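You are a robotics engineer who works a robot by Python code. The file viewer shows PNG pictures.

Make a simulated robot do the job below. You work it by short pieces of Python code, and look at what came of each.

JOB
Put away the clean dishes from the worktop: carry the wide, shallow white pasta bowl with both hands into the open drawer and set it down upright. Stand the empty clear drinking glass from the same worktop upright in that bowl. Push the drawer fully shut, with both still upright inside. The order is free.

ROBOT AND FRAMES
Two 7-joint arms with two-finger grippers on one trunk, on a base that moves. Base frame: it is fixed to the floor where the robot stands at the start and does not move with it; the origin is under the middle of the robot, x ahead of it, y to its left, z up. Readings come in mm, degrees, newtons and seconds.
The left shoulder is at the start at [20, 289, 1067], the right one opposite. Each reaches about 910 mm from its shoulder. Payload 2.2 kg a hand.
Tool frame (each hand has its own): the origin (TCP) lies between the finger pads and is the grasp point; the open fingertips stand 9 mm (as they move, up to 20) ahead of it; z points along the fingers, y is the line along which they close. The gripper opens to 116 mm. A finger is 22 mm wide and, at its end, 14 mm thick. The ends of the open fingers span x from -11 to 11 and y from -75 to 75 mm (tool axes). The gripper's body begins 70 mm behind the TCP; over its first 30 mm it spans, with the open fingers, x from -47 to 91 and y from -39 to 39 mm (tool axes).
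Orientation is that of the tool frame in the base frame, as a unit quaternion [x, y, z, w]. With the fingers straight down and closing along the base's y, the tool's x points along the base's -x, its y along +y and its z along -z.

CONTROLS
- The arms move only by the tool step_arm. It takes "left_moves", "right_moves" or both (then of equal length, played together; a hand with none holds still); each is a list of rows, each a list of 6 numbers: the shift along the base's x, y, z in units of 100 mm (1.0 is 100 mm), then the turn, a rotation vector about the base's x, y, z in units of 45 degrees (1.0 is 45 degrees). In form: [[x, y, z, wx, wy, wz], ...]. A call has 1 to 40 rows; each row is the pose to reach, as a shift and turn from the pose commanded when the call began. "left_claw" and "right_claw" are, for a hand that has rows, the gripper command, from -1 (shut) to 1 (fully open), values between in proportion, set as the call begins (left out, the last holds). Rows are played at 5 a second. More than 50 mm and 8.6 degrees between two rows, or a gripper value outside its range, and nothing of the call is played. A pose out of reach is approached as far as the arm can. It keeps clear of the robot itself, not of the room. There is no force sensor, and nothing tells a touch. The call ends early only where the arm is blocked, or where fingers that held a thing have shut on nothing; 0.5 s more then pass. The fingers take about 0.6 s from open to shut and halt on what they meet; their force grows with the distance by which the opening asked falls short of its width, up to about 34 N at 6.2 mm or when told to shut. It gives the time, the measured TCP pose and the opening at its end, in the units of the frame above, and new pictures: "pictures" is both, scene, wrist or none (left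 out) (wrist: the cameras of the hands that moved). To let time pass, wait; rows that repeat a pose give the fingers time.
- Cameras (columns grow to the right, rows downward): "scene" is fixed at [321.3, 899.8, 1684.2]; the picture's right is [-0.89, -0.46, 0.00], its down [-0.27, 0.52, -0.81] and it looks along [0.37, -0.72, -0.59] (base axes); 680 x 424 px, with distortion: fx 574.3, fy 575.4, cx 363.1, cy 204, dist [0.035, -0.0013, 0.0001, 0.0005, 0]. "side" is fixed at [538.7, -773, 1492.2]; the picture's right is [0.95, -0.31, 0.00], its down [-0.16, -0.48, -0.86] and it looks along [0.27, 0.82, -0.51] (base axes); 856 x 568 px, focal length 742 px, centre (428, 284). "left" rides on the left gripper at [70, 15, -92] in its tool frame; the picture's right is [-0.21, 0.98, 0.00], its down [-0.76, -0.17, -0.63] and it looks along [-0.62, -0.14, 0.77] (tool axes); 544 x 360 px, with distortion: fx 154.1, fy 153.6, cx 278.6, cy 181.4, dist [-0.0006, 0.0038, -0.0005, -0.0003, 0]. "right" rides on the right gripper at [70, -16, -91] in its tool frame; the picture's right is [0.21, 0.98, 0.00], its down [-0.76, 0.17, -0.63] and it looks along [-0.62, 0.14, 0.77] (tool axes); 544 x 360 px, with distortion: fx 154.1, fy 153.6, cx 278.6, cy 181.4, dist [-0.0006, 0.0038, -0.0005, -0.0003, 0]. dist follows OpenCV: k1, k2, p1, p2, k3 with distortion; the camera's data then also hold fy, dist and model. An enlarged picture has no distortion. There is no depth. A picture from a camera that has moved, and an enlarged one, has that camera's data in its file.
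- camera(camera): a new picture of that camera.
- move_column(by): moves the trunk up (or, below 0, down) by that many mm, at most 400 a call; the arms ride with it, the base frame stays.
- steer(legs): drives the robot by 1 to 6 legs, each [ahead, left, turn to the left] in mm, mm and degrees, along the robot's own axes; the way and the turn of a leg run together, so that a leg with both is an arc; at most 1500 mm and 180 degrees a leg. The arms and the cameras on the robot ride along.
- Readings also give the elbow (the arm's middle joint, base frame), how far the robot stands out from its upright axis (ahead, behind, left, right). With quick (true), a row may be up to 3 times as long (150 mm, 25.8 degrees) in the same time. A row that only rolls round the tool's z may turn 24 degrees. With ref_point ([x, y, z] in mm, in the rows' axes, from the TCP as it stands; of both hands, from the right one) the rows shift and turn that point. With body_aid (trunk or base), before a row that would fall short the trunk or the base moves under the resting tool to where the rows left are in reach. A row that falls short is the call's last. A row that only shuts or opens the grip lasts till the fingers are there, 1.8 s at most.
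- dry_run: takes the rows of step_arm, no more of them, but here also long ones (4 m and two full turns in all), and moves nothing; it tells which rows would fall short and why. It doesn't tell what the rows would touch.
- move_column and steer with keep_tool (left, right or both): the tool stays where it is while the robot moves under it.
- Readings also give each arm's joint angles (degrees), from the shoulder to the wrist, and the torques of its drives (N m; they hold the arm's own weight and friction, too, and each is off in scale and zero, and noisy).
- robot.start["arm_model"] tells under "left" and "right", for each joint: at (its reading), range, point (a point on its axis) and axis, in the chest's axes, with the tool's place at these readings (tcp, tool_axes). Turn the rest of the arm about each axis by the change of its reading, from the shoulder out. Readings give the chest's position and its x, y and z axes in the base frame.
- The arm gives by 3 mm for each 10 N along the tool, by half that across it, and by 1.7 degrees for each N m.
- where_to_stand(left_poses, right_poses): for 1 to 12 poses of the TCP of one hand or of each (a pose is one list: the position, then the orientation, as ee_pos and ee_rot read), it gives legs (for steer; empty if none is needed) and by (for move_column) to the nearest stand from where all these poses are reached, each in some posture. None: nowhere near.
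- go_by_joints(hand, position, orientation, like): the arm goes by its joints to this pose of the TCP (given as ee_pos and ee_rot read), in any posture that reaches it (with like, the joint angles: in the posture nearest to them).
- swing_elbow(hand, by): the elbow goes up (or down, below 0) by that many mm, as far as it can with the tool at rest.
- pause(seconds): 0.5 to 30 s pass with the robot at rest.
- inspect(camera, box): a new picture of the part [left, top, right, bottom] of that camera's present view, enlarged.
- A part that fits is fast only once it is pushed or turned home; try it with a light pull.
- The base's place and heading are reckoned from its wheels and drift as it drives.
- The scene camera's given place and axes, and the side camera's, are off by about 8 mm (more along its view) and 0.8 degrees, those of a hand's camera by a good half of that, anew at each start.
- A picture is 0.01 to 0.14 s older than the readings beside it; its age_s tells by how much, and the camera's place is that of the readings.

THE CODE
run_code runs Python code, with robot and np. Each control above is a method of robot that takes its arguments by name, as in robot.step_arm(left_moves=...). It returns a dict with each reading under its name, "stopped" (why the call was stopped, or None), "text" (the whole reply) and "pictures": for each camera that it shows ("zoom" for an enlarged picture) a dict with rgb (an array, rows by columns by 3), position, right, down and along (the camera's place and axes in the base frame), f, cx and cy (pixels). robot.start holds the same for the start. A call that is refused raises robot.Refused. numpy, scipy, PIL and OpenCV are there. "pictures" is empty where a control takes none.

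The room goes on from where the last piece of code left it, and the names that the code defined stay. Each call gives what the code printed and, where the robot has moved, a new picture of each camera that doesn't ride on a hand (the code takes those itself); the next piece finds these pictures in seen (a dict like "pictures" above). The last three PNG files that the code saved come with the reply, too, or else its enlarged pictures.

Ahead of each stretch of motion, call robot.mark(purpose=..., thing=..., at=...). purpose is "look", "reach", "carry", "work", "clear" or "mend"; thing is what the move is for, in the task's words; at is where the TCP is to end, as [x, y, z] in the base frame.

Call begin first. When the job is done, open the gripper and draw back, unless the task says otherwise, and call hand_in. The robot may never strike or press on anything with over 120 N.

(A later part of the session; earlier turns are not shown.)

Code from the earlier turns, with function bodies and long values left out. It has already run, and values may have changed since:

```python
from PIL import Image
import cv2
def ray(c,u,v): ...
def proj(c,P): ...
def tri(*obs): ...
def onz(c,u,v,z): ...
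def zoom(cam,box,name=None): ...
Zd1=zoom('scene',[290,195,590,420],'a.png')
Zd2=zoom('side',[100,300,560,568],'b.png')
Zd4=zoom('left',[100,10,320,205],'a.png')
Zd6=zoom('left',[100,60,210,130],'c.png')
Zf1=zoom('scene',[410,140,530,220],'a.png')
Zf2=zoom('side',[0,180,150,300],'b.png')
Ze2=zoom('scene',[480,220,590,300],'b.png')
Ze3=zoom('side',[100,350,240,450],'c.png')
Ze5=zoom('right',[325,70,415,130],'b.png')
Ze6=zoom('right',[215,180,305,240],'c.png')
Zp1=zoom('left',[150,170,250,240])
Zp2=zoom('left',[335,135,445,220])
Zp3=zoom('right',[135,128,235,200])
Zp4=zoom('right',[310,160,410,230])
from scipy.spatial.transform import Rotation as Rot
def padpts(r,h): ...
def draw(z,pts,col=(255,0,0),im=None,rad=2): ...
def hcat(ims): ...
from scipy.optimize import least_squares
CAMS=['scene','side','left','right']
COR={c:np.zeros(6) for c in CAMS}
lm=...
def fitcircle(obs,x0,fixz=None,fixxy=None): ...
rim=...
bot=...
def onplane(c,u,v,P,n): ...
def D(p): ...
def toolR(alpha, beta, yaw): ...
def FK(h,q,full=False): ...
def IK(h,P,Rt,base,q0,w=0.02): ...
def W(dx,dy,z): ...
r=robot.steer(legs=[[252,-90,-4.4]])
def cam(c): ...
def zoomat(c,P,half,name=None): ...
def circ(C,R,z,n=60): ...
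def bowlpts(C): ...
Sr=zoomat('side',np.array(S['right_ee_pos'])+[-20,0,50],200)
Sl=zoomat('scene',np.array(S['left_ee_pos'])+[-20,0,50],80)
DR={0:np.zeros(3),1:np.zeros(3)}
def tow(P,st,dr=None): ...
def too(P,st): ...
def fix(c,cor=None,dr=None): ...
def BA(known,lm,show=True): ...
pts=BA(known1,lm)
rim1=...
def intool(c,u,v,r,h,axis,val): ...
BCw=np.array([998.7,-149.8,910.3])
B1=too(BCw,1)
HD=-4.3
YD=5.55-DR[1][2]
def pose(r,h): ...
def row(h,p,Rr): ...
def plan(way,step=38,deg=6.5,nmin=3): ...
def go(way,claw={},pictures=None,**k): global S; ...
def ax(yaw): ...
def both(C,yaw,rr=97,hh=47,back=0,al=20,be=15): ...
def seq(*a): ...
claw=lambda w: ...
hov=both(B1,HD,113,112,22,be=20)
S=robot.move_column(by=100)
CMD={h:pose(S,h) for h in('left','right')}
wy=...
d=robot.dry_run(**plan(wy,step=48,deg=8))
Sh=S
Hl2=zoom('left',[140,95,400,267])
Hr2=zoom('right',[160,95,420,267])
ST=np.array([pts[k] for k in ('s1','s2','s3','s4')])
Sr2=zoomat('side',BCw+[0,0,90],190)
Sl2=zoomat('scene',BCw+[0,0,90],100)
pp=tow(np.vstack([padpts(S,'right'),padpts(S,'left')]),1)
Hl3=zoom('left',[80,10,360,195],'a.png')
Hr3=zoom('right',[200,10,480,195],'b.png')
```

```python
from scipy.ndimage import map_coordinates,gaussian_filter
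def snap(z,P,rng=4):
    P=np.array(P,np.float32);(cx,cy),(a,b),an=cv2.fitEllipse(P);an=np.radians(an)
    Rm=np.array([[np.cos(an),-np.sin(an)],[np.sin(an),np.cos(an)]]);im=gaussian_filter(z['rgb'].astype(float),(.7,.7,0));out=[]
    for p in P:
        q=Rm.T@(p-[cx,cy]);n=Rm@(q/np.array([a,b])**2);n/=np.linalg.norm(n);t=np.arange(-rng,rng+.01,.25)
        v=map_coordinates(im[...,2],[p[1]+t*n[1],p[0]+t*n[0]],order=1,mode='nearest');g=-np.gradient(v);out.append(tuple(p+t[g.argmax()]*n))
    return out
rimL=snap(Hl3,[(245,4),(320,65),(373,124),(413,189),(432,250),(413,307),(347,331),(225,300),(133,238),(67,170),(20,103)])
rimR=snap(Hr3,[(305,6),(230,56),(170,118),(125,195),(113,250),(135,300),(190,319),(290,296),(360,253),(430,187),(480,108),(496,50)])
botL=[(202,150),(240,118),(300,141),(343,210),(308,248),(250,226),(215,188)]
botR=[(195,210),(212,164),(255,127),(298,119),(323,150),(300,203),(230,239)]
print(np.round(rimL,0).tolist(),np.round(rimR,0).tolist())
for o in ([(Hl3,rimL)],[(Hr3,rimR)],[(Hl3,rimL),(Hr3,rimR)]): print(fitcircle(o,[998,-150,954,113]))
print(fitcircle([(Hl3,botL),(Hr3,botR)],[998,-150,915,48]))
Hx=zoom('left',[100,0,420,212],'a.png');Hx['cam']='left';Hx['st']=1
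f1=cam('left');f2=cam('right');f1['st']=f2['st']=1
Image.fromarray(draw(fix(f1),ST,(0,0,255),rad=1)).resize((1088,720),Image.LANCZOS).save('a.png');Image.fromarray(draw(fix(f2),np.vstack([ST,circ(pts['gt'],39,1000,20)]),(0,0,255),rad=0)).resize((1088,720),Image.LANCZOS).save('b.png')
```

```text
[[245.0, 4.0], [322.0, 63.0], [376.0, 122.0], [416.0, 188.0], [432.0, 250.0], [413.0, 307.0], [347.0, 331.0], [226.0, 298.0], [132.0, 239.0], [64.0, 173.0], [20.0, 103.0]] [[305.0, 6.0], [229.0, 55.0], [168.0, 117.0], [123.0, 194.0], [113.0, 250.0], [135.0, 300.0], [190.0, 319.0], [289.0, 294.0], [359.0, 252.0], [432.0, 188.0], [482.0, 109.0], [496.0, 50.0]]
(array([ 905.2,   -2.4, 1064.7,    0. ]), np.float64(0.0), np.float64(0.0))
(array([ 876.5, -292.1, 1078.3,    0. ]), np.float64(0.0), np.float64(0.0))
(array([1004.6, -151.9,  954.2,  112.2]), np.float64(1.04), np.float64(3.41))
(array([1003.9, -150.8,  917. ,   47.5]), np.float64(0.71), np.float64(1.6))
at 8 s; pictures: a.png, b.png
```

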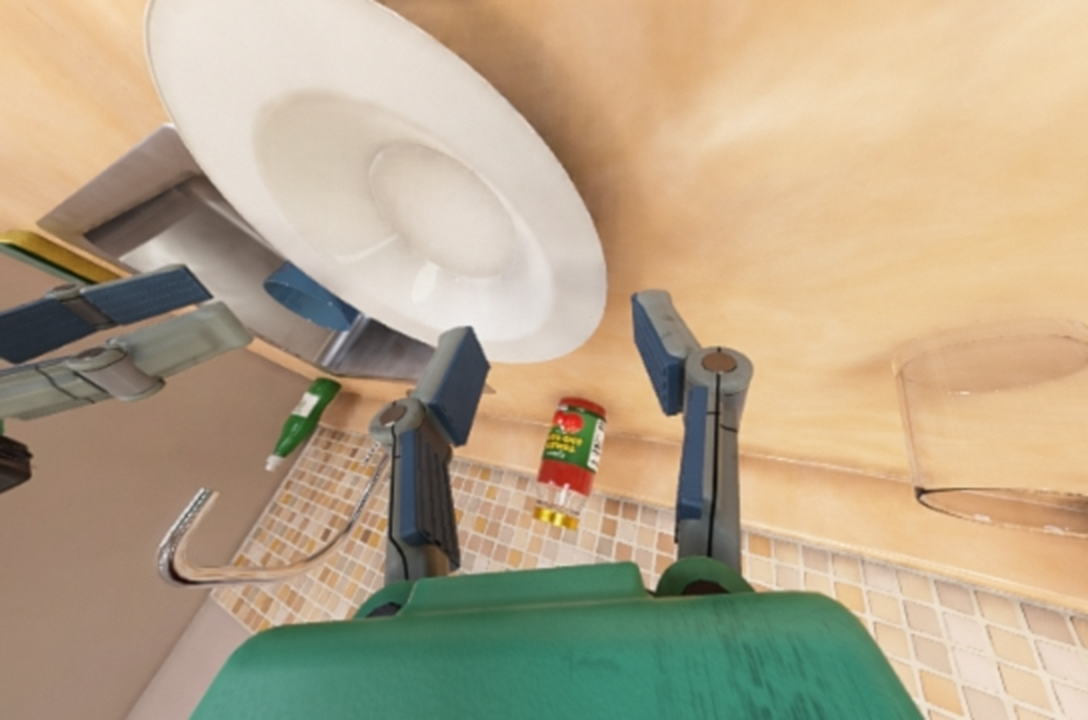

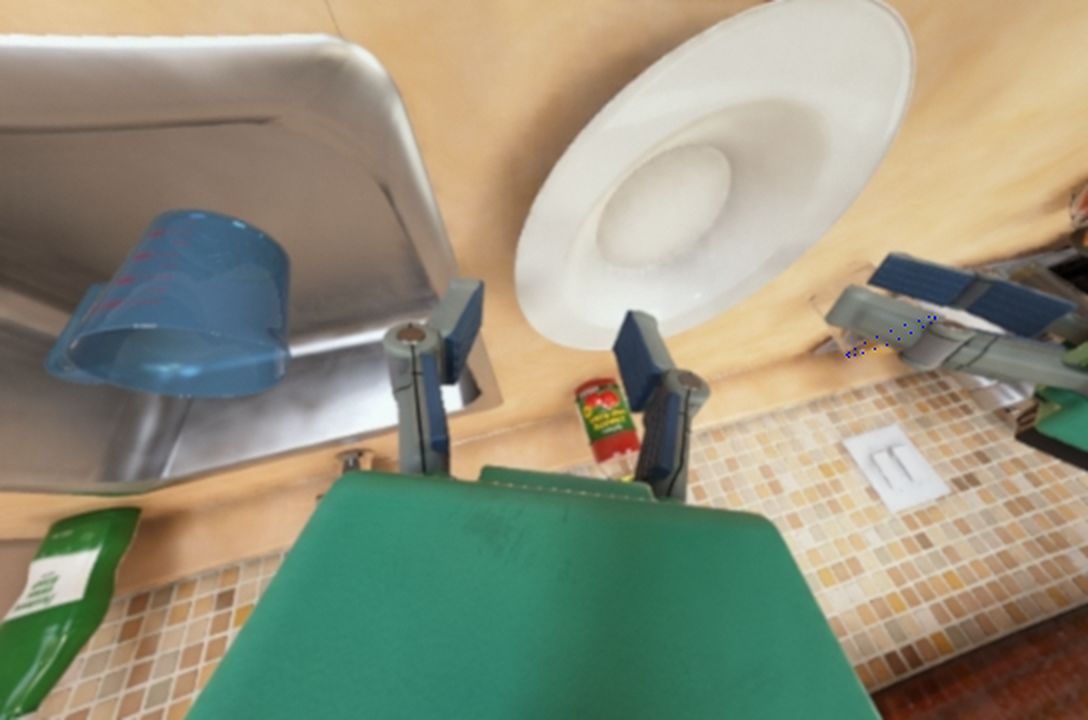

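```python
def fitR(obs,x0):
    # obs: (cam,points,radius,height over centre)
    def res(x):
        r=[]
        for c,P,Rr,h in obs:
            cc=fix(c)
            for u,v in P:
                o,d=ray(cc,u,v);p=o+d*(x[2]+h-o[2])/d[2];r.append(np.linalg.norm(p[:2]-x[:2])-Rr)
        return np.array(r)
    s=least_squares(res,x0,loss='soft_l1');return s.x.round(1),np.abs(s.fun).mean().round(2),np.abs(s.fun).max().round(2)
BL=fitR([(Hl3,rimL,113,44.2),(Hl3,botL,48.5,5.5)],BCw);BR=fitR([(Hr3,rimR,113,44.2),(Hr3,botR,48.5,5.5)],BCw);print(BL,BR)
def padpts(r,h,tz=19):
    Rm=Rot.from_quat(r[h+'_ee_rot']).as_matrix();T=np.array(r[h+'_ee_pos']);w=r[h+'_gripper_width']/2
    return np.array([T+Rm@[sx*10.5,sy*w,tz] for sy in (-1,1) for sx in (1,-1)])
pp=tow(np.vstack([padpts(S,'right'),padpts(S,'left')]),1)
a=zoomat('scene',BCw+[0,0,100],55);b=zoomat('side',pp[:4].mean(0),70)
Image.fromarray(draw(fix(a),pp)).save('a.png');Image.fromarray(draw(fix(b),pp)).save('b.png')
Image.fromarray(hcat([draw(fix(z),pp,(255,0,0),rad=2) for z in (Hl3,Hr3)])).save('c.png')
# contact model (bowl frame, left hand)
prof=np.array([[0,5.5],[48.5,5.5],[83,41.4],[113,44.2],[113,42],[85,38],[50,1]])
pr=np.vstack([np.linspace(prof[i],prof[i+1],60) for i in range(1,6)])
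an=np.radians(np.arange(55,125,.5));BP=np.array([[r_*np.cos(t),r_*np.sin(t),z_] for r_,z_ in pr for t in an])
def contact(T,al,be):
    Q=(BP-T)@toolR(al,be,0).as_matrix();m=(abs(Q[:,0])<10.5)&(Q[:,2]<19.5);Qm=Q[m];i=Qm[:,1].argmin();j=Qm[:,1].argmax()
    return 'in',Qm[i].round(1),BP[m][i].round(1),'out',Qm[j].round(1),BP[m][j].round(1)
for al in (20,25):
  for hh in (43,46,49):
    print(al,hh,*contact(np.array([-4,97,hh]),al,20))
```

```text
(array([1005. , -152. ,  910.4]), np.float64(0.78), np.float64(2.34)) (array([1005.9, -149.6,  908.2]), np.float64(0.9), np.float64(2.83))
20 43 in [  9.9 -19.4  18.8] [-6.9 71.6 29.8] out [-5.3 15.4 -2.9] [  0. 113.  42.]
20 46 in [ 10.3 -17.4  19.2] [-7.1 73.3 31.7] out [-4.3 16.4 -0.2] [  0. 113.  42.]
20 49 in [ 10.4 -15.   18.9] [-7.3 75.6 34.1] out [-3.4 17.4  2.4] [  0. 113.  42.]
25 43 in [ 10.  -17.   18.8] [-7.  72.7 31.1] out [-5.8 14.9 -4.1] [  0. 113.  42.]
25 46 in [ 10.3 -14.9  19. ] [-7.2 74.5 32.9] out [-4.8 16.2 -1.6] [  0. 113.  42.]
25 49 in [  9.9 -12.7  19.5] [-6.7 76.3 34.7] out [-3.9 17.5  1. ] [  0. 113.  42.]
at 8 s; pictures: a.png, b.png, c.png
```

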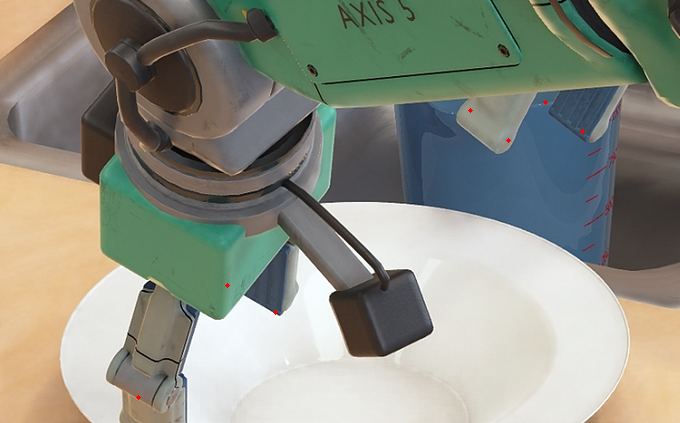

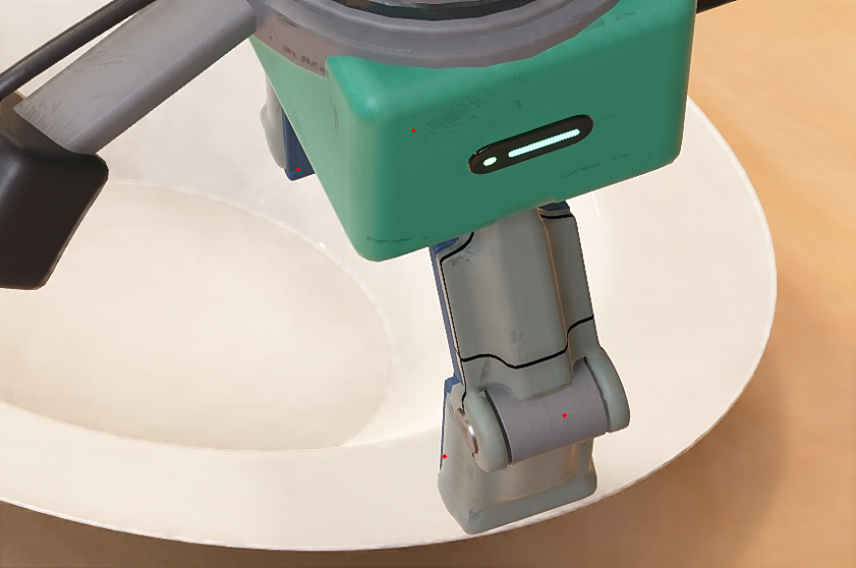

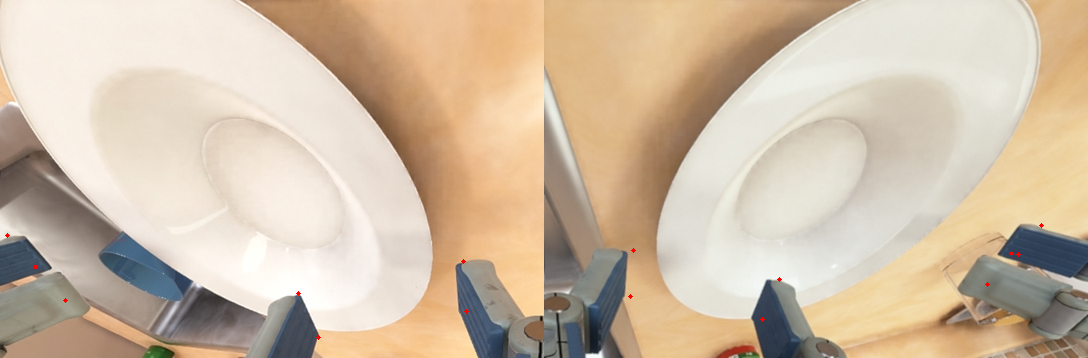

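```python
def tp(r,h,p): return np.array(r[h+'_ee_pos'])+Rot.from_quat(r[h+'_ee_rot']).apply(p)
s0=robot.start
# (cam,u,v,reading,hand,sx,sy,state)
KN=[(Zp1,227,38,s0,'left',1,-1,0),(Zp1,300,137,s0,'left',-1,-1,0),(Zp2,193,34,s0,'left',1,1,0),(Zp2,172,145,s0,'left',-1,1,0),
(Zp3,316,45,s0,'right',1,-1,0),(Zp3,332,172,s0,'right',-1,-1,0),(Zp4,241,38,s0,'right',1,1,0),(Zp4,179,137,s0,'right',-1,1,0),
(Zf1,462,170,s0,'left',1,-1,0),(Zf1,394,152,s0,'left',-1,-1,0),(Zf2,470,144,s0,'right',-1,1,0),
(Sr,411,360,r,'right',1,1,0),(Sl,398,295,r,'left',1,-1,0),(Sl,356,283,r,'left',-1,-1,0),
(Hl2,200,141,Sh,'left',1,-1,1),(Hl2,219,181,Sh,'left',-1,-1,1),(Hl2,367,108,Sh,'left',1,1,1),(Hl2,369,155,Sh,'left',-1,1,1),
(Hr2,172,94,Sh,'right',1,-1,1),(Hr2,168,141,Sh,'right',-1,-1,1),(Hr2,320,125,Sh,'right',1,1,1),(Hr2,306,166,Sh,'right',-1,1,1),
(f1,92.8,132.3,Sh,'right',1,-1,1),(f1,105.8,149.3,Sh,'right',-1,-1,1),(f2,444.8,126.8,Sh,'left',1,1,1),(f2,434.3,140.8,Sh,'left',-1,1,1),
(dict(a,st=1),279,314,Sh,'left',1,-1,1),(dict(a,st=1),585,141,Sh,'right',1,-1,1),(dict(b,st=1),291,181,Sh,'right',1,1,1)]
CI=[(c,P,0) for c,P in rim+rim1+[(Hl3,rimL),(Hr3,rimR)]]+[(c,P,1) for c,P in bot+[(Hl3,botL),(Hr3,botR)]]
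names=[k for k in lm if len(lm[k])>1]
def loc(c,u,v):
    o,d=ray(c,u,v);A=np.stack([c['right'],c['down'],c['along']],1);l=np.linalg.solve(A,d);return l/l[2]
OB=[(k[0],k[1],k[2]) for k in KN]+[o for k in names for o in lm[k]]+[(c,u,v) for c,P,t in CI for u,v in P]
oL=np.array([loc(*o) for o in OB]);oA=np.array([np.stack([o[0]['right'],o[0]['down'],o[0]['along']],1) for o in OB]);oP=np.array([o[0]['position'] for o in OB])
oC=np.array([CAMS.index(o[0]['cam']) for o in OB]);oS=np.array([o[0].get('st',0) for o in OB])==1
nk=len(KN);li=np.array([i for i,k in enumerate(names) for o in lm[k]]);nl=len(li);ct=np.array([t for c,P,t in CI for _ in P])
kR=np.array([Rot.from_quat(k[3][k[4]+'_ee_rot']).as_matrix() for k in KN]);kT=np.array([k[3][k[4]+'_ee_pos'] for k in KN])
def solve(fs):
    def res(x,ret=False):
        cor=x[:24].reshape(4,6);dr={1:x[24:27]};f=x[27:31];g=x[31:39];bw=x[39:45];Lm=x[45:].reshape(-1,3)
        l=oL.copy();l[:,:2]/=(1+f[oC]/100)[:,None]
        d=np.einsum('nij,nj->ni',oA,Rot.from_rotvec(np.radians(cor[oC,3:])).apply(l));o=oP+np.einsum('nij,nj->ni',oA,cor[oC,:3])
        m=oS&(oC>1);o[m]=tow(o[m],1,dr);d[m]=Rot.from_euler('z',dr[1][2],degrees=True).apply(d[m]);d/=np.linalg.norm(d,axis=1)[:,None]
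        kp=np.array([[k[5]*(10.5+g[0]),k[6]*(k[3][k[4]+'_gripper_width']/2+g[1])+g[4+2*k[7]+(k[4]=='right')],(19+g[3]) if k[7] else 9+g[2]] for k in KN])
        K=kT+np.einsum('nij,nj->ni',kR,kp);K[oS[:nk]]=tow(K[oS[:nk]],1,dr)
        w=np.vstack([K,Lm[li]])-o[:nk+nl];dd=d[:nk+nl];e=w-dd*(w*dd).sum(1)[:,None]
        sg=np.where(np.linalg.norm(w,axis=1)<160,.4,1.5)
        oc,dc=o[nk+nl:],d[nk+nl:];p=oc+dc*((bw[2+ct]-oc[:,2])/dc[:,2])[:,None];ec=np.linalg.norm(p[:,:2]-bw[:2],axis=1)-bw[4+ct]
        if ret: return np.linalg.norm(e,axis=1),ec
        return np.concatenate([(cor/(np.array([1,1,.6,.6])[:,None]*[6,6,20,.6,.6,.6])).ravel(),f/fs,g/1.5,(e/sg[:,None]).ravel(),ec/1.2])
    x0=np.concatenate([COR[c] for c in CAMS]+[DR[1],np.zeros(12),[1000,-150,954,916,113,48.5]]+[pts[k] for k in names])
    s=least_squares(res,x0,loss='soft_l1',f_scale=2);x=s.x
    print('cost',s.cost);print(x[:24].reshape(4,6).round(2),x[24:27].round(2),'f',x[27:31].round(2),'g',x[31:39].round(1),'bowl',x[39:45].round(1))
    e,ec=res(x,True);print(e.round(1),np.abs(ec).mean());print({k:p.round(1).tolist() for k,p in zip(names,x[45:].reshape(-1,3))})
    return x
x1=solve(.01);x2=solve(2)
```

```text
cost 173.53955606411716
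[[ -3.55 -16.01  18.64  -0.4    0.    -0.4 ]
 [ -9.16  -7.16   2.53  -0.87   0.7    0.2 ]
 [  0.88  -1.87  14.37   0.27   0.12   0.13]
 [  4.17   5.64   0.06  -0.32  -0.37   0.5 ]] [-6.97  1.98 -0.08] f [ 0.  0.  0. -0.] g [-0.3  1.4 -3.4 -0.7  1.   3.1 -0.1 -0.1] bowl [1000.6 -152.3  957.9  919.7  113.6   48.1]
[1.2 1.6 1.3 1.3 2.3 2.  1.9 1.6 0.8 0.6 3.5 1.1 1.2 0.7 1.6 1.3 1.4 1.4
 0.8 1.1 2.  1.7 3.8 3.8 4.1 4.  0.9 2.2 0.4 0.6 0.6 1.3 0.8 1.8 1.1 0.6
 0.2 0.6 0.3 0.9 0.7 0.7 0.1 0.7 0.3 1.2 0.6 0.9 0.  0.8 0.5 0.7 0.5 0.6
 0.2 0.7 0.6 0.1 0.5 0.3 0.3 0.4 0.5 0.2 0.1 0.1 0.5 0.2 0.5 0.8 1.5 2.3
 1.5 1.2] 0.8671492755857584
{'s1': [888.2, -138.0, 913.3], 's2': [862.8, -119.9, 913.7], 's3': [866.1, -104.8, 913.8], 's4': [851.8, -145.3, 913.9], 'gt': [1121.6, 162.6, 1003.4], 'dLF': [430.6, 139.1, 807.7], 'dRF': [460.9, -203.5, 812.9], 'pL': [408.7, 162.2, 853.2], 'pR': [445.3, -234.0, 852.3], 'hL': [381.1, 15.9, 775.8], 'hR': [391.1, -94.7, 776.6]}
cost 169.6236490188847
[[ -6.54 -14.68   6.71  -0.34   0.11  -0.36]
 [ -7.71  -6.55  -4.11  -0.85   0.65   0.22]
 [  1.51  -1.93  14.36   0.27   0.06   0.17]
 [  3.81   5.87   2.14  -0.21  -0.4    0.54]] [-6.16  0.98 -0.13] f [ 0.66  0.39 -0.09 -1.04] g [-0.4  1.3 -3.5 -0.8  1.5  2.8  0.4 -0.4] bowl [1001.7 -153.5  957.4  919.1  113.9   48.3]
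[1.3 1.6 1.5 1.4 2.  1.7 1.6 1.3 1.2 0.4 2.8 0.7 1.4 0.6 1.5 1.2 1.3 1.3
 0.9 1.1 2.1 1.8 4.  3.8 4.4 4.3 1.1 2.4 0.5 0.7 0.7 1.3 0.8 1.6 1.  0.7
 0.2 0.5 0.3 0.6 0.8 0.8 0.1 0.6 0.4 0.9 0.5 0.9 0.1 0.7 0.4 0.6 0.7 0.7
 0.2 0.5 0.7 0.1 0.7 0.4 0.4 0.2 0.7 0.5 0.2 0.2 0.5 0.2 1.4 1.3 1.7 2.1
 0.9 1.1] 0.8908201864696216
{'s1': [888.9, -139.0, 912.7], 's2': [863.4, -120.7, 913.1], 's3': [866.7, -105.5, 913.3], 's4': [852.4, -146.2, 913.3], 'gt': [1123.2, 162.6, 1003.0], 'dLF': [430.1, 139.8, 806.4], 'dRF': [460.2, -203.9, 812.1], 'pL': [407.6, 163.5, 852.0], 'pR': [444.1, -235.1, 851.3], 'hL': [380.0, 16.2, 774.5], 'hR': [389.9, -95.0, 775.1]}
at 8 s; pictures: none, as the robot has not moved
```

```python
for i,c in enumerate(CAMS): COR[c]=x1[6*i:6*i+6]
DR[1]=x1[24:27];pts=dict(zip(names,x1[45:].reshape(-1,3)));BCw=np.array([1000.6,-152.3,913.7])
B1=np.array([1008.5,-155,912.]);AL=22
gr=both(B1,HD,96,45,-1,al=AL,be=20)
print(robot.dry_run(**plan(seq(gr),step=20))['text'])
robot.mark(purpose='reach',thing='white pasta bowl',at=[float(x) for x in gr['left'][0]])
go(seq(gr),claw={'left':claw(54),'right':claw(54)},step=20)
def look(name='a.png',box=[140,60,420,245]):
    zs=[]
    for h in('left','right'):
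        z=zoom(h,box);z['cam']=h;z['st']=1;zs.append(z)
    Image.fromarray(hcat([z['rgb'] for z in zs])).resize((1632,537),Image.LANCZOS).save(name);return zs
zs=look()
a=zoomat('scene',BCw+[0,0,50],70,'b.png');b=zoomat('side',BCw+[0,0,40],140,'c.png')
```

```text
every row is in reach
left err [-0.4  0.1  1.1] [ 0.3  0.  -0.2]
right err [-1.3  0.5  4.4] [-0.2  0.   0.1]
None clock: 9.9
left_ee_pos: [1016.3, -59.2, 958.1]
left_ee_rot: [0.005, 0.968, -0.192, 0.163]
left_gripper_width: 52.9
left_joint angles: [107.6, -4.0, 18.4, 42.4, 2.9, -42.4, 7.9]
left_joint torques: [28.44, 1.4, 2.62, -8.44, 0.26, 0.55, 0.01]
left_elbow: [641.8, 126.0, 1248.3]
right_ee_pos: [1001.0, -250.3, 961.4]
right_ee_rot: [0.068, 0.965, 0.18, 0.177]
right_gripper_width: 52.8
right_joint angles: [106.9, -2.0, 25.1, 42.5, -6.9, -42.6, 12.5]
right_joint torques: [26.68, 1.8, 3.67, -8.42, 0.23, 0.43, 0.04]
right_elbow: [607.9, -390.1, 1246.0]
left joints allow a turn about the tool's z of: [200.0, -180.0]
right joints allow a turn about the tool's z of: [180.0, -200.0]
trunk travel left (down, up): [-310.0, 180.0]
robot x, y, heading: [252.2, -97.0, -4.3]
stands out: [780.0, 305.0, 350.0, 351.0]
chest position: [255.8, -99.7, 1165.9]
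chest axes: [[0.9973, -0.0739, -0.006], [0.0739, 0.9973, 0.0], [0.0059, -0.0004, 1.0]]
at 10 s; pictures: scene, side, a.png, b.png, c.png
```

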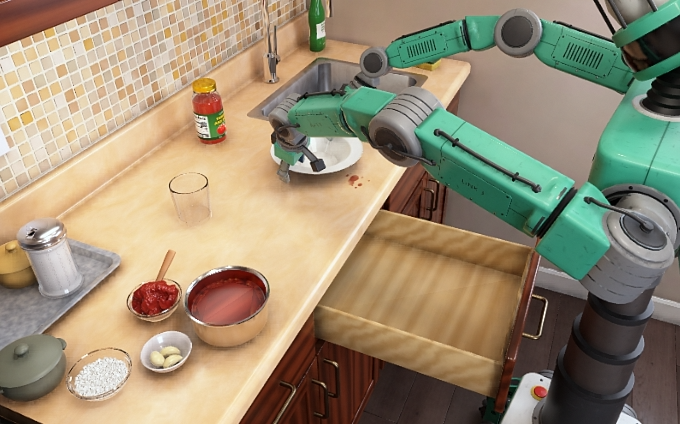

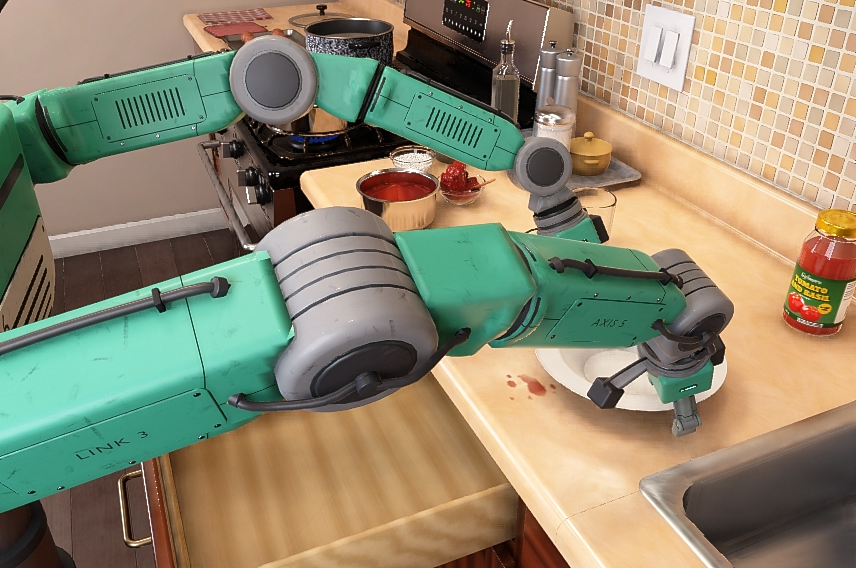

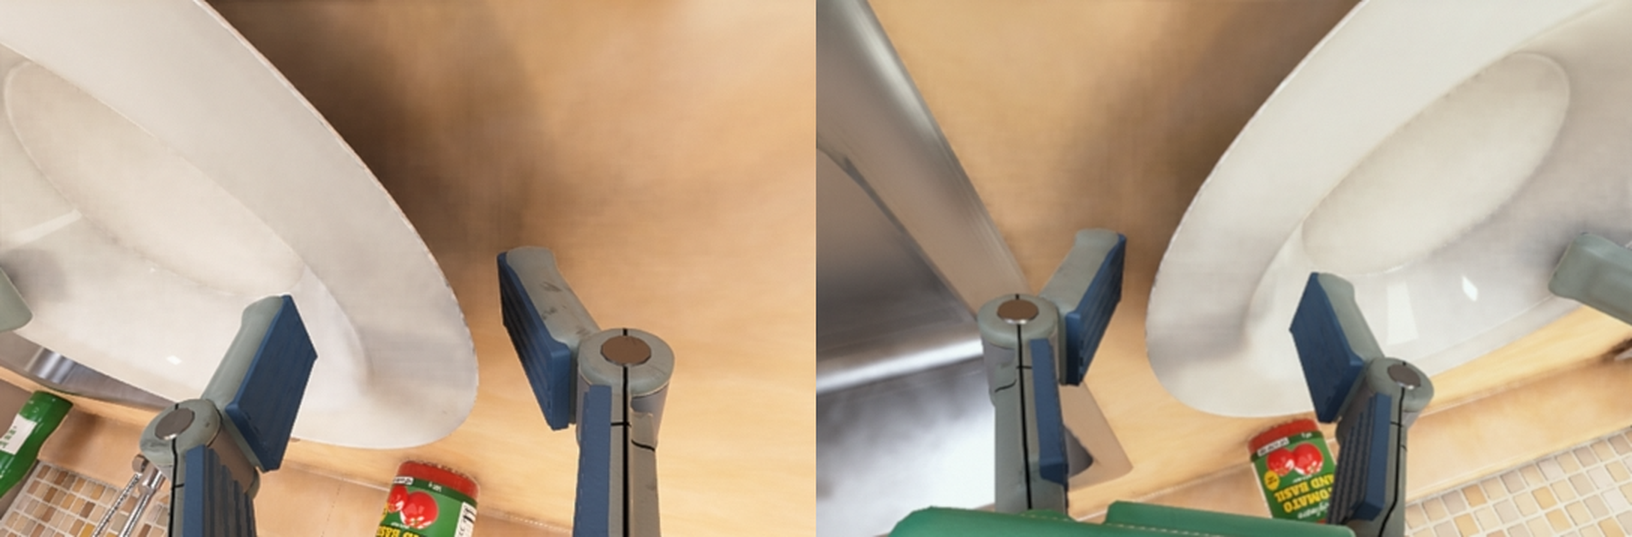

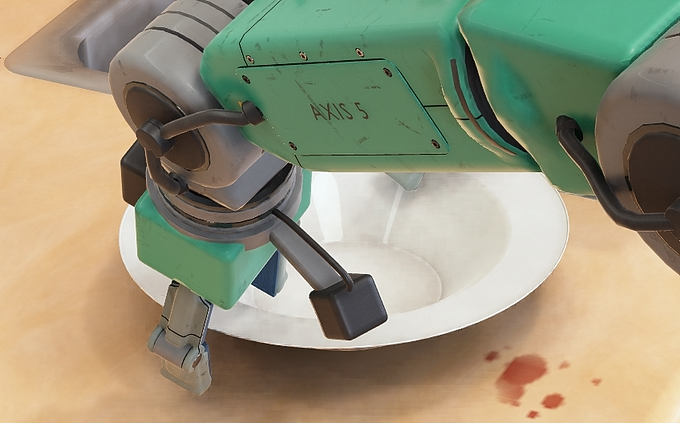

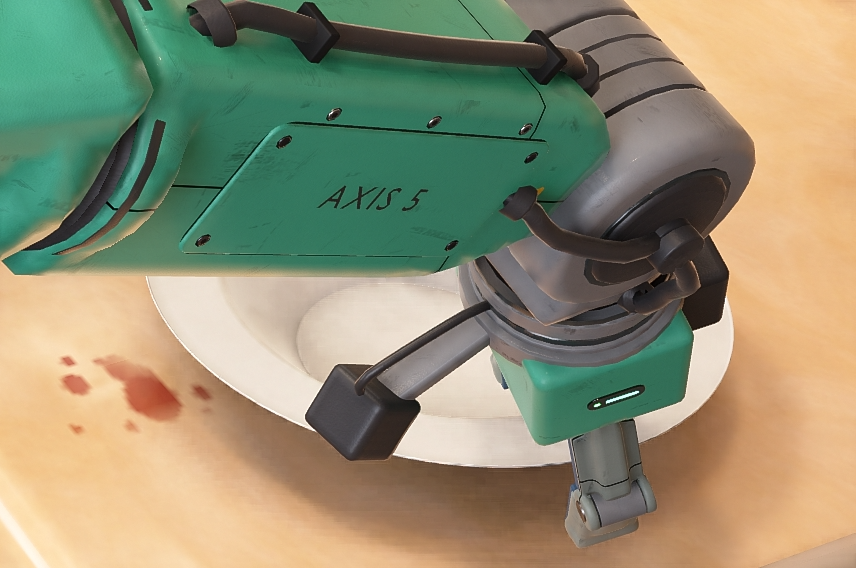

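```python
rl=snap(zs[0],np.array([(200,8),(300,100),(400,215),(455,300),(478,375),(455,430),(390,449),(310,440),(120,380),(20,335)])/1.5,2)
rr_=snap(zs[1],(np.array([(1360,8),(1270,110),(1190,215),(1155,285),(1147,345),(1180,400),(1250,417),(1480,352),(1540,310)])-[816,0])/1.5,2)
for z,p in ((zs[0],rl),(zs[1],rr_)):
    f=fitR([(z,p,113.3,44.2)],BCw);print(too(f[0],1).round(1),f[1:])
CMD['left']=(CMD['left'][0]+[-.3,-.5,.9],CMD['left'][1]);CMD['right']=(CMD['right'][0]+[-1.1,0,3.7],CMD['right'][1])
robot.mark(purpose='reach',thing='white pasta bowl',at=[float(x) for x in gr['left'][0]])
go(seq(gr),claw={'left':claw(26),'right':claw(26)},nmin=4)
zs=look()
a=zoomat('scene',BCw+[0,0,50],70);b=zoomat('side',BCw+[0,0,40],140)
Image.fromarray(draw(fix(a),bowlpts(BCw),(0,0,255),rad=1)).save('b.png');Image.fromarray(draw(fix(b),bowlpts(BCw),(0,0,255),rad=1)).save('c.png')
```

```text
[1007.2 -155.2  912.8] (np.float64(0.46), np.float64(1.52))
[1012.6 -152.4  911.6] (np.float64(3.04), np.float64(17.67))
left err [-0.8 -1.6  1.7] [-0.8  0.1 -0. ]
right err [-0.7  2.1  3.9] [ 0.8 -0.1  0.2]
None clock: 11.5
left_ee_pos: [1015.9, -60.9, 958.7]
left_ee_rot: [0.002, 0.966, -0.201, 0.162]
left_gripper_width: 27.3
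left_joint angles: [107.3, -3.9, 18.9, 42.0, 3.4, -42.5, 7.9]
left_joint torques: [26.91, 2.21, 0.53, -7.53, -0.69, 0.15, -0.19]
left_elbow: [641.7, 128.5, 1246.6]
right_ee_pos: [1001.6, -248.7, 960.9]
right_ee_rot: [0.069, 0.963, 0.188, 0.177]
right_gripper_width: 27.2
right_joint angles: [106.4, -1.8, 25.7, 41.8, -6.4, -42.7, 12.0]
right_joint torques: [21.29, 3.9, 0.63, -6.92, -0.91, -0.12, -0.23]
right_elbow: [604.7, -394.9, 1243.7]
left joints allow a turn about the tool's z of: [200.0, -180.0]
right joints allow a turn about the tool's z of: [180.0, -200.0]
trunk travel left (down, up): [-310.0, 180.0]
robot x, y, heading: [252.2, -97.0, -4.3]
stands out: [780.0, 305.0, 350.0, 351.0]
chest position: [255.4, -100.0, 1167.0]
chest axes: [[0.9973, -0.0739, -0.0049], [0.0739, 0.9973, 0.0001], [0.0049, -0.0004, 1.0]]
at 12 s; pictures: scene, side, a.png, b.png, c.png
```

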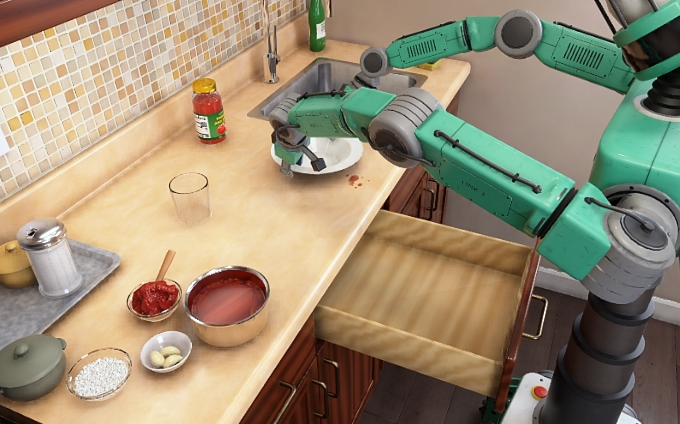

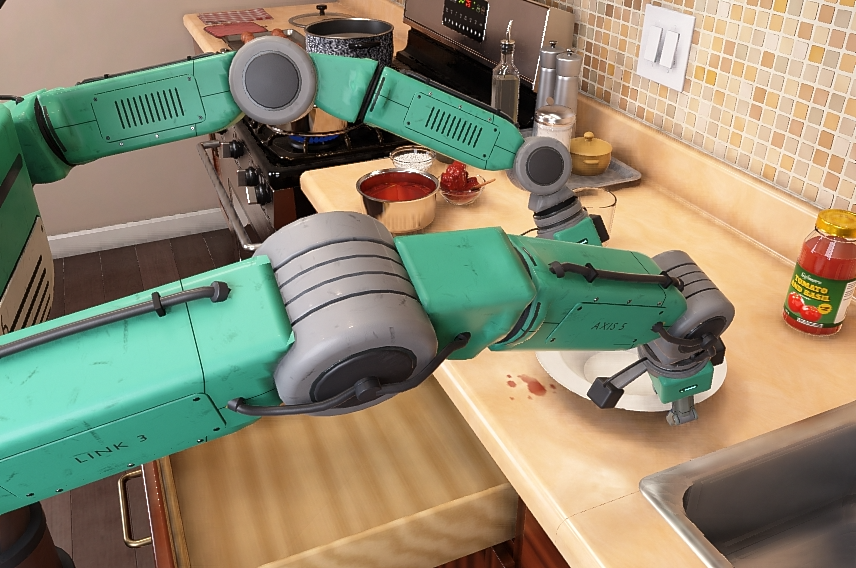

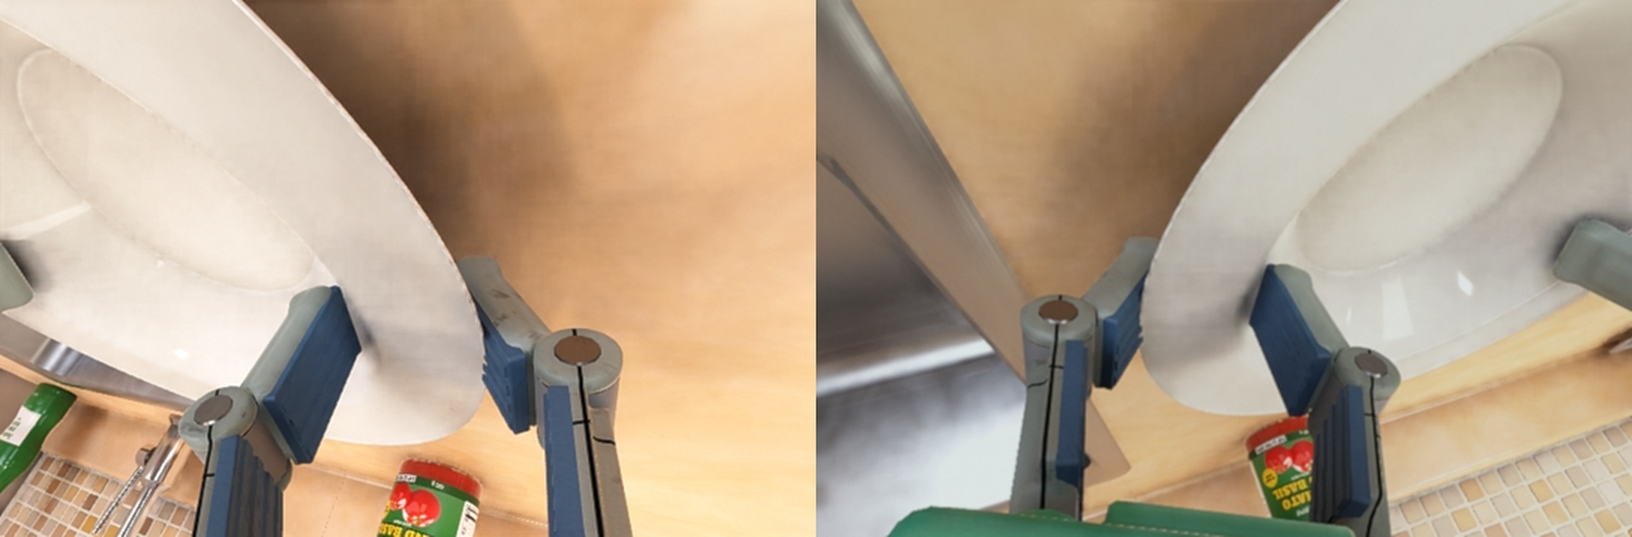

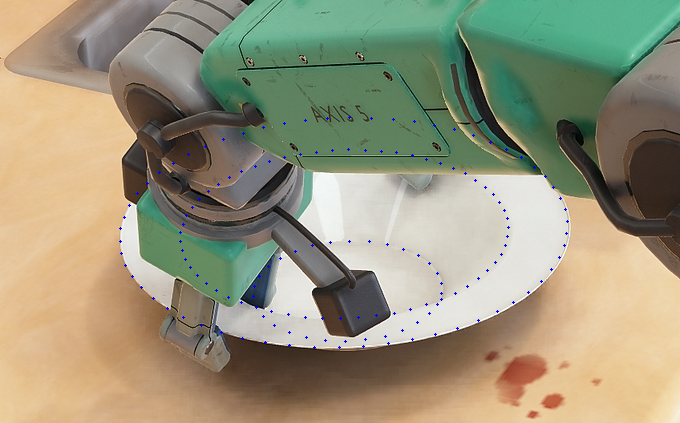

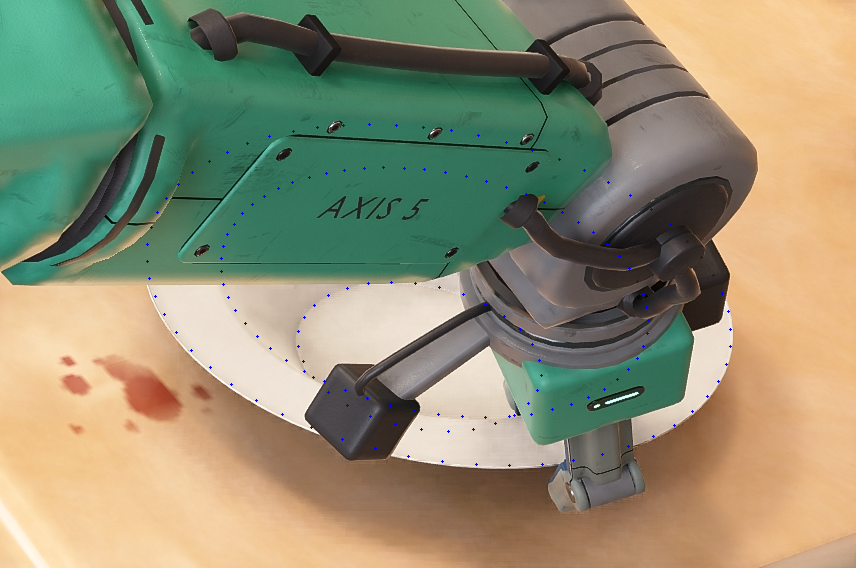

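```python
def hold(C,yaw): return both(C,yaw,96,45,-1,al=AL,be=20)
up=hold(B1+[-12,3,45],HD)
robot.mark(purpose='carry',thing='white pasta bowl',at=[float(x) for x in up['left'][0]])
go(seq(hold(B1+[0,0,18],HD),up),step=15)
zs=look()
a=zoomat('scene',BCw+[0,0,80],70);b=zoomat('side',BCw+[0,0,70],140)
Image.fromarray(draw(fix(a),bowlpts(BCw+[-12,3,43]),(0,0,255),rad=1)).save('b.png');Image.fromarray(draw(fix(b),bowlpts(BCw+[-12,3,43]),(0,0,255),rad=1)).save('c.png')
th=np.arctan2(pts['pR'][0]-pts['pL'][0],pts['pL'][1]-pts['pR'][1]);print(np.degrees(th))
EX=np.array([np.cos(th),np.sin(th),0]);EY=np.array([-np.sin(th),np.cos(th),0])
for k in pts: print(k,D(pts[k]))
print('floor at left wall',[D(onplane(c,u,v,pts['dLF'],EY)) for c,u,v in [(Ze3,410,511),(Ze3,850,392),(Zd2,610,203),(Ze5,246,218),(Ze5,190,350)]])
print('floor at right wall',[D(onplane(c,u,v,pts['dRF'],EY)) for c,u,v in [(Ze2,272,299),(Ze2,5,228),(Zd6,298,167),(Zd6,428,355),(Zd1,200,76)]])
print('worktop edge',[D(onz(fix(c),u,v,z)) for z in (905,880) for c,u,v in [(Ze6,10,63),(Ze6,535,108),(Zd4,270,353),(Zd4,540,286),(Zd2,560,124),(Zd2,850,530),(Zd1,240,5),(Zd1,5,360)]])
```

```text
left err [-1.1 -2.4 -1.9] [-0.9  0.1  0.3]
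right err [-1.9  1.1 -1.5] [ 0.8  0.1 -0.1]
None clock: 13.0
left_ee_pos: [1003.6, -58.7, 1000.1]
left_ee_rot: [-0.001, 0.966, -0.201, 0.163]
left_gripper_width: 26.3
left_joint angles: [114.6, -2.7, 19.0, 50.0, 3.7, -41.6, 9.0]
left_joint torques: [28.45, 3.43, 1.58, -9.68, -0.51, 0.4, -0.38]
left_elbow: [630.9, 131.6, 1291.4]
right_ee_pos: [988.4, -246.7, 1000.5]
right_ee_rot: [0.072, 0.964, 0.188, 0.176]
right_gripper_width: 26.8
right_joint angles: [113.3, -0.9, 25.3, 49.2, -6.0, -42.1, 14.3]
right_joint torques: [27.41, 3.42, 2.56, -10.5, -0.57, 0.34, -0.45]
right_elbow: [593.6, -396.4, 1283.7]
left joints allow a turn about the tool's z of: [200.0, -180.0]
right joints allow a turn about the tool's z of: [180.0, -200.0]
trunk travel left (down, up): [-310.0, 180.0]
robot x, y, heading: [252.2, -97.0, -4.3]
stands out: [767.0, 305.0, 348.0, 352.0]
chest position: [256.9, -101.2, 1166.7]
chest axes: [[0.9972, -0.0739, -0.0064], [0.0739, 0.9973, 0.0001], [0.0064, -0.0006, 1.0]]
5.2737083879021736
s1 [ 871.8 -219.1  913.3]
s2 [ 848.1 -198.7  913.7]
s3 [ 852.8 -184.   913.8]
s4 [ 834.8 -222.9  913.9]
gt [1131.8   58.8 1003.4]
dLF [441.6  98.9 807.7]
dRF [ 440.2 -245.   812.9]
pL [421.9 124.  853.2]
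pR [ 421.9 -274.   852.3]
hL [381.  -19.2 775.8]
hR [ 380.8 -130.2  776.6]
floor at left wall [array([442.5,  98.9, 719. ]), array([558.1,  98.9, 718.4]), array([868.9,  98.9, 711.5]), array([458.6,  98.9, 724.3]), array([537.9,  98.9, 726.3])]
floor at right wall [array([ 443.7, -245. ,  723.5]), array([ 567.8, -245. ,  723.6]), array([ 442.8, -245. ,  728.7]), array([ 564.6, -245. ,  730.8]), array([ 851.4, -245. ,  722.2])]
worktop edge [array([ 756.3, -406.8,  905. ]), array([759.1, -80.2, 905. ]), array([ 764. , -215.7,  905. ]), array([763.3, 256.9, 905. ]), array([772.5, -23.7, 905. ]), array([ 770.7, -424.4,  905. ]), array([ 775.3, -184.7,  905. ]), array([778.1, 376.4, 905. ]), array([ 781., -418.,  880.]), array([784. , -71.4, 880. ]), array([ 784.2, -239.1,  880. ]), array([783.5, 266.2, 880. ]), array([785.8,   9.5, 880. ]), array([ 783.8, -408.2,  880. ]), array([ 786.8, -217.7,  880. ]), array([789.7, 361.3, 880. ])]
at 13 s; pictures: scene, side, a.png, b.png, c.png
```

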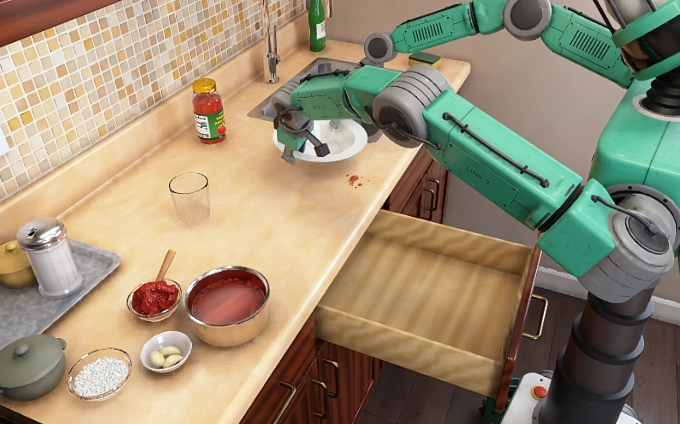

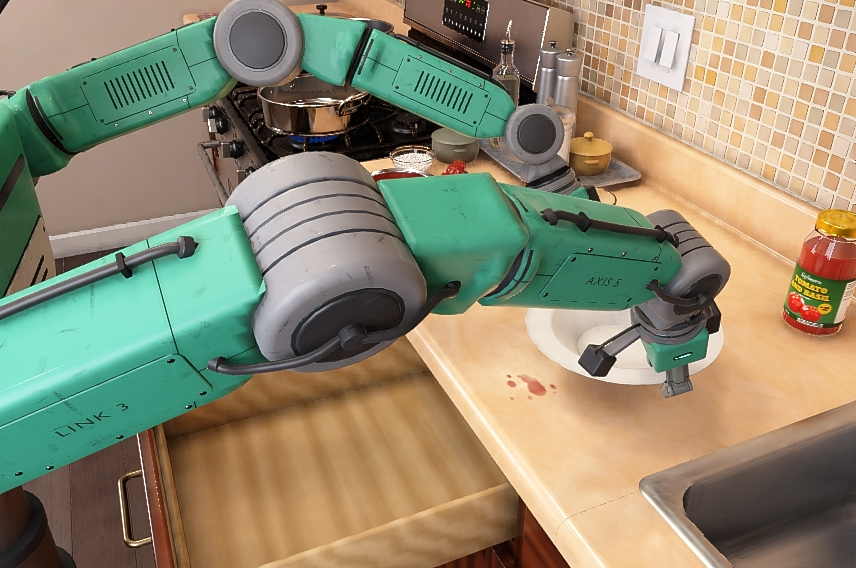

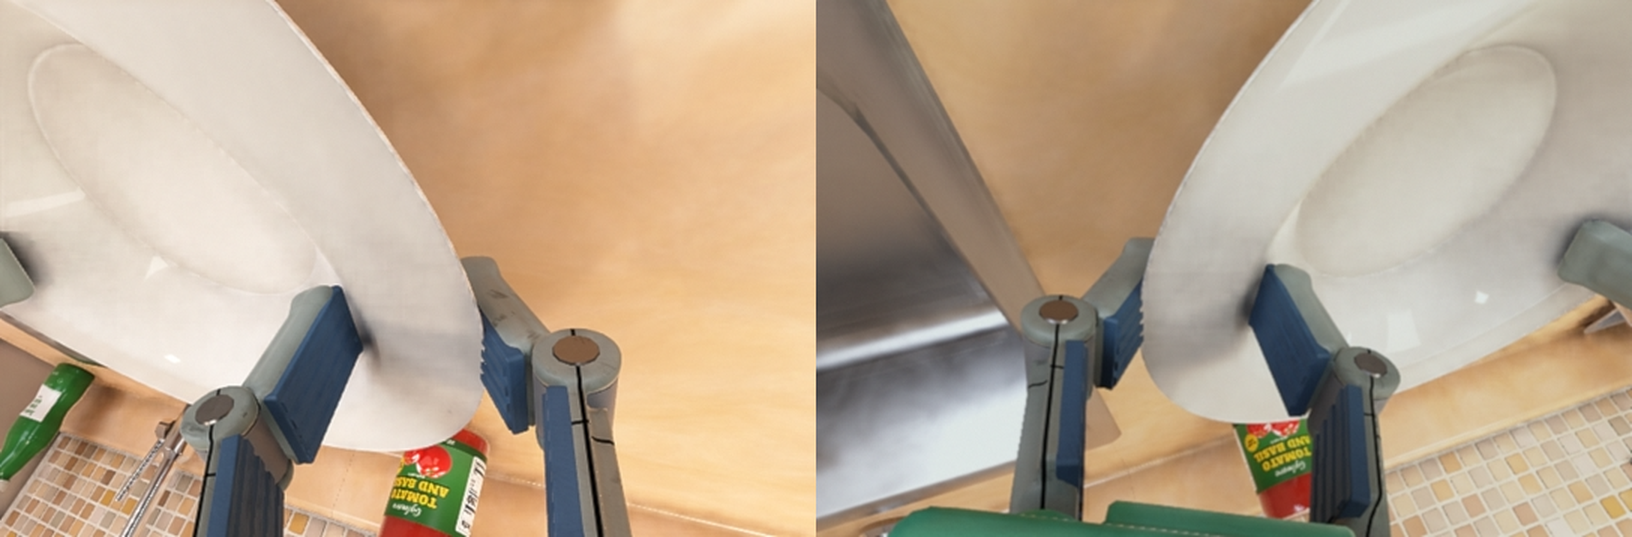

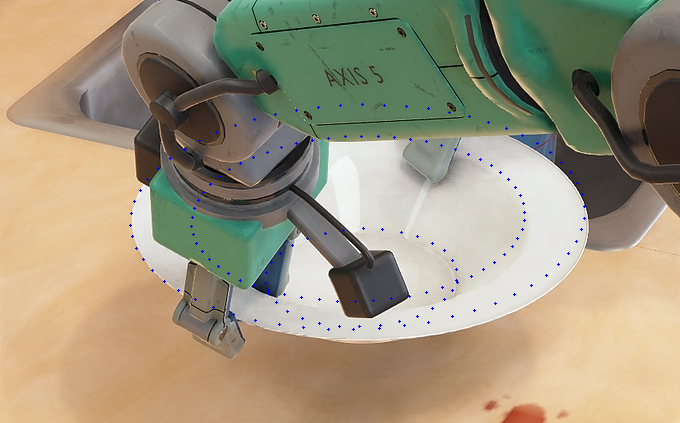

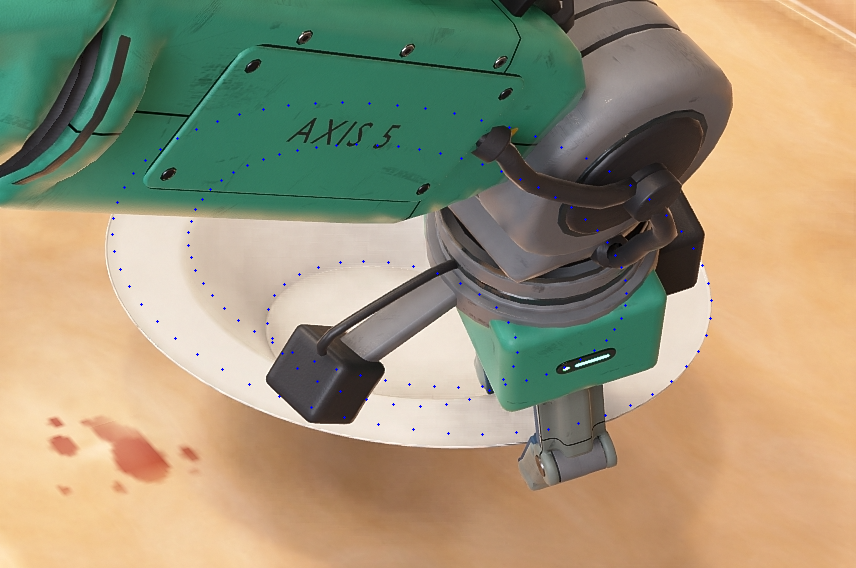

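```python
def fitT(obs,x0):
    def res(x):
        Rm=Rot.from_euler('xy',x[3:5],degrees=True).as_matrix();n=Rm[:,2];r=[]
        for c,P,Rr,h in obs:
            cc=fix(c);C=x[:3]+n*h
            for u,v in P:
                o,d=ray(cc,u,v);p=o+d*((C-o)@n)/(d@n);r.append((np.linalg.norm(p-C)-Rr)*min(1,2*abs(d@n)))
        return np.array(r)
    s=least_squares(res,list(x0)+[0,0],loss='soft_l1');return s.x.round(1),np.abs(s.fun).mean().round(2),np.abs(s.fun).max().round(2)
pa=snap(a,[(131,215),(150,272),(280,334),(360,340),(450,331),(540,289),(588,225),(570,170)],3)
pb=snap(b,[(106,245),(140,322),(220,388),(400,443),(500,447),(650,402),(710,310)],3)
rl2=snap(zs[0],np.array([(280,8),(345,100),(425,200),(470,290),(482,375),(460,432),(390,452),(310,444),(130,385),(30,335)])/1.5,2)
rr2=snap(zs[1],(np.array([(1305,8),(1235,100),(1180,190),(1150,265),(1141,345),(1175,405),(1250,423),(1470,363),(1540,322)])-[816,0])/1.5,2)
print(fitT([(a,pa,113.5,44.2),(b,pb,113.5,44.2)],BCw+[-12,3,43]))
print(fitT([(zs[0],rl2,113.5,44.2),(zs[1],rr2,113.5,44.2)],BCw+[-12,3,43]))
print(fitT([(a,pa,113.5,44.2),(b,pb,113.5,44.2),(zs[0],rl2,113.5,44.2),(zs[1],rr2,113.5,44.2)],BCw+[-12,3,43]),BCw+[-12,3,43])
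def hold(C,yaw,tilt=0):
    o=both(C,yaw,96,45,-1,al=AL,be=20);Rt=Rot.from_rotvec(ax(yaw)[1]*np.radians(tilt))
    return {h:(p,Rt*q) for h,(p,q) in o.items()}
YD=np.degrees(th)-DR[1][2];DY=-73
O=lambda x,y,z: too(W(x,y,z),1)
wy=seq(hold(O(820,-150,965),0,2),hold(O(690,-85,950),3.5,4),hold(O(642,DY,885),4.5,4),hold(O(632,DY,810),YD,4),hold(O(632,DY,755),YD,4))
pl=plan(wy,step=32);print(len(pl['left_moves']),robot.dry_run(**pl)['text'])
```

```text
(array([ 9.887e+02, -1.503e+02,  9.538e+02, -2.000e-01, -2.300e+00]), np.float64(0.61), np.float64(2.8))
(array([ 9.857e+02, -1.493e+02,  9.565e+02, -1.000e-01, -1.400e+00]), np.float64(0.77), np.float64(4.6))
(array([ 9.888e+02, -1.499e+02,  9.547e+02, -2.000e-01, -2.500e+00]), np.float64(1.04), np.float64(4.39)) [ 988.6 -149.3  956.7]
20 every row is in reach
at 13 s; pictures: scene, side
```

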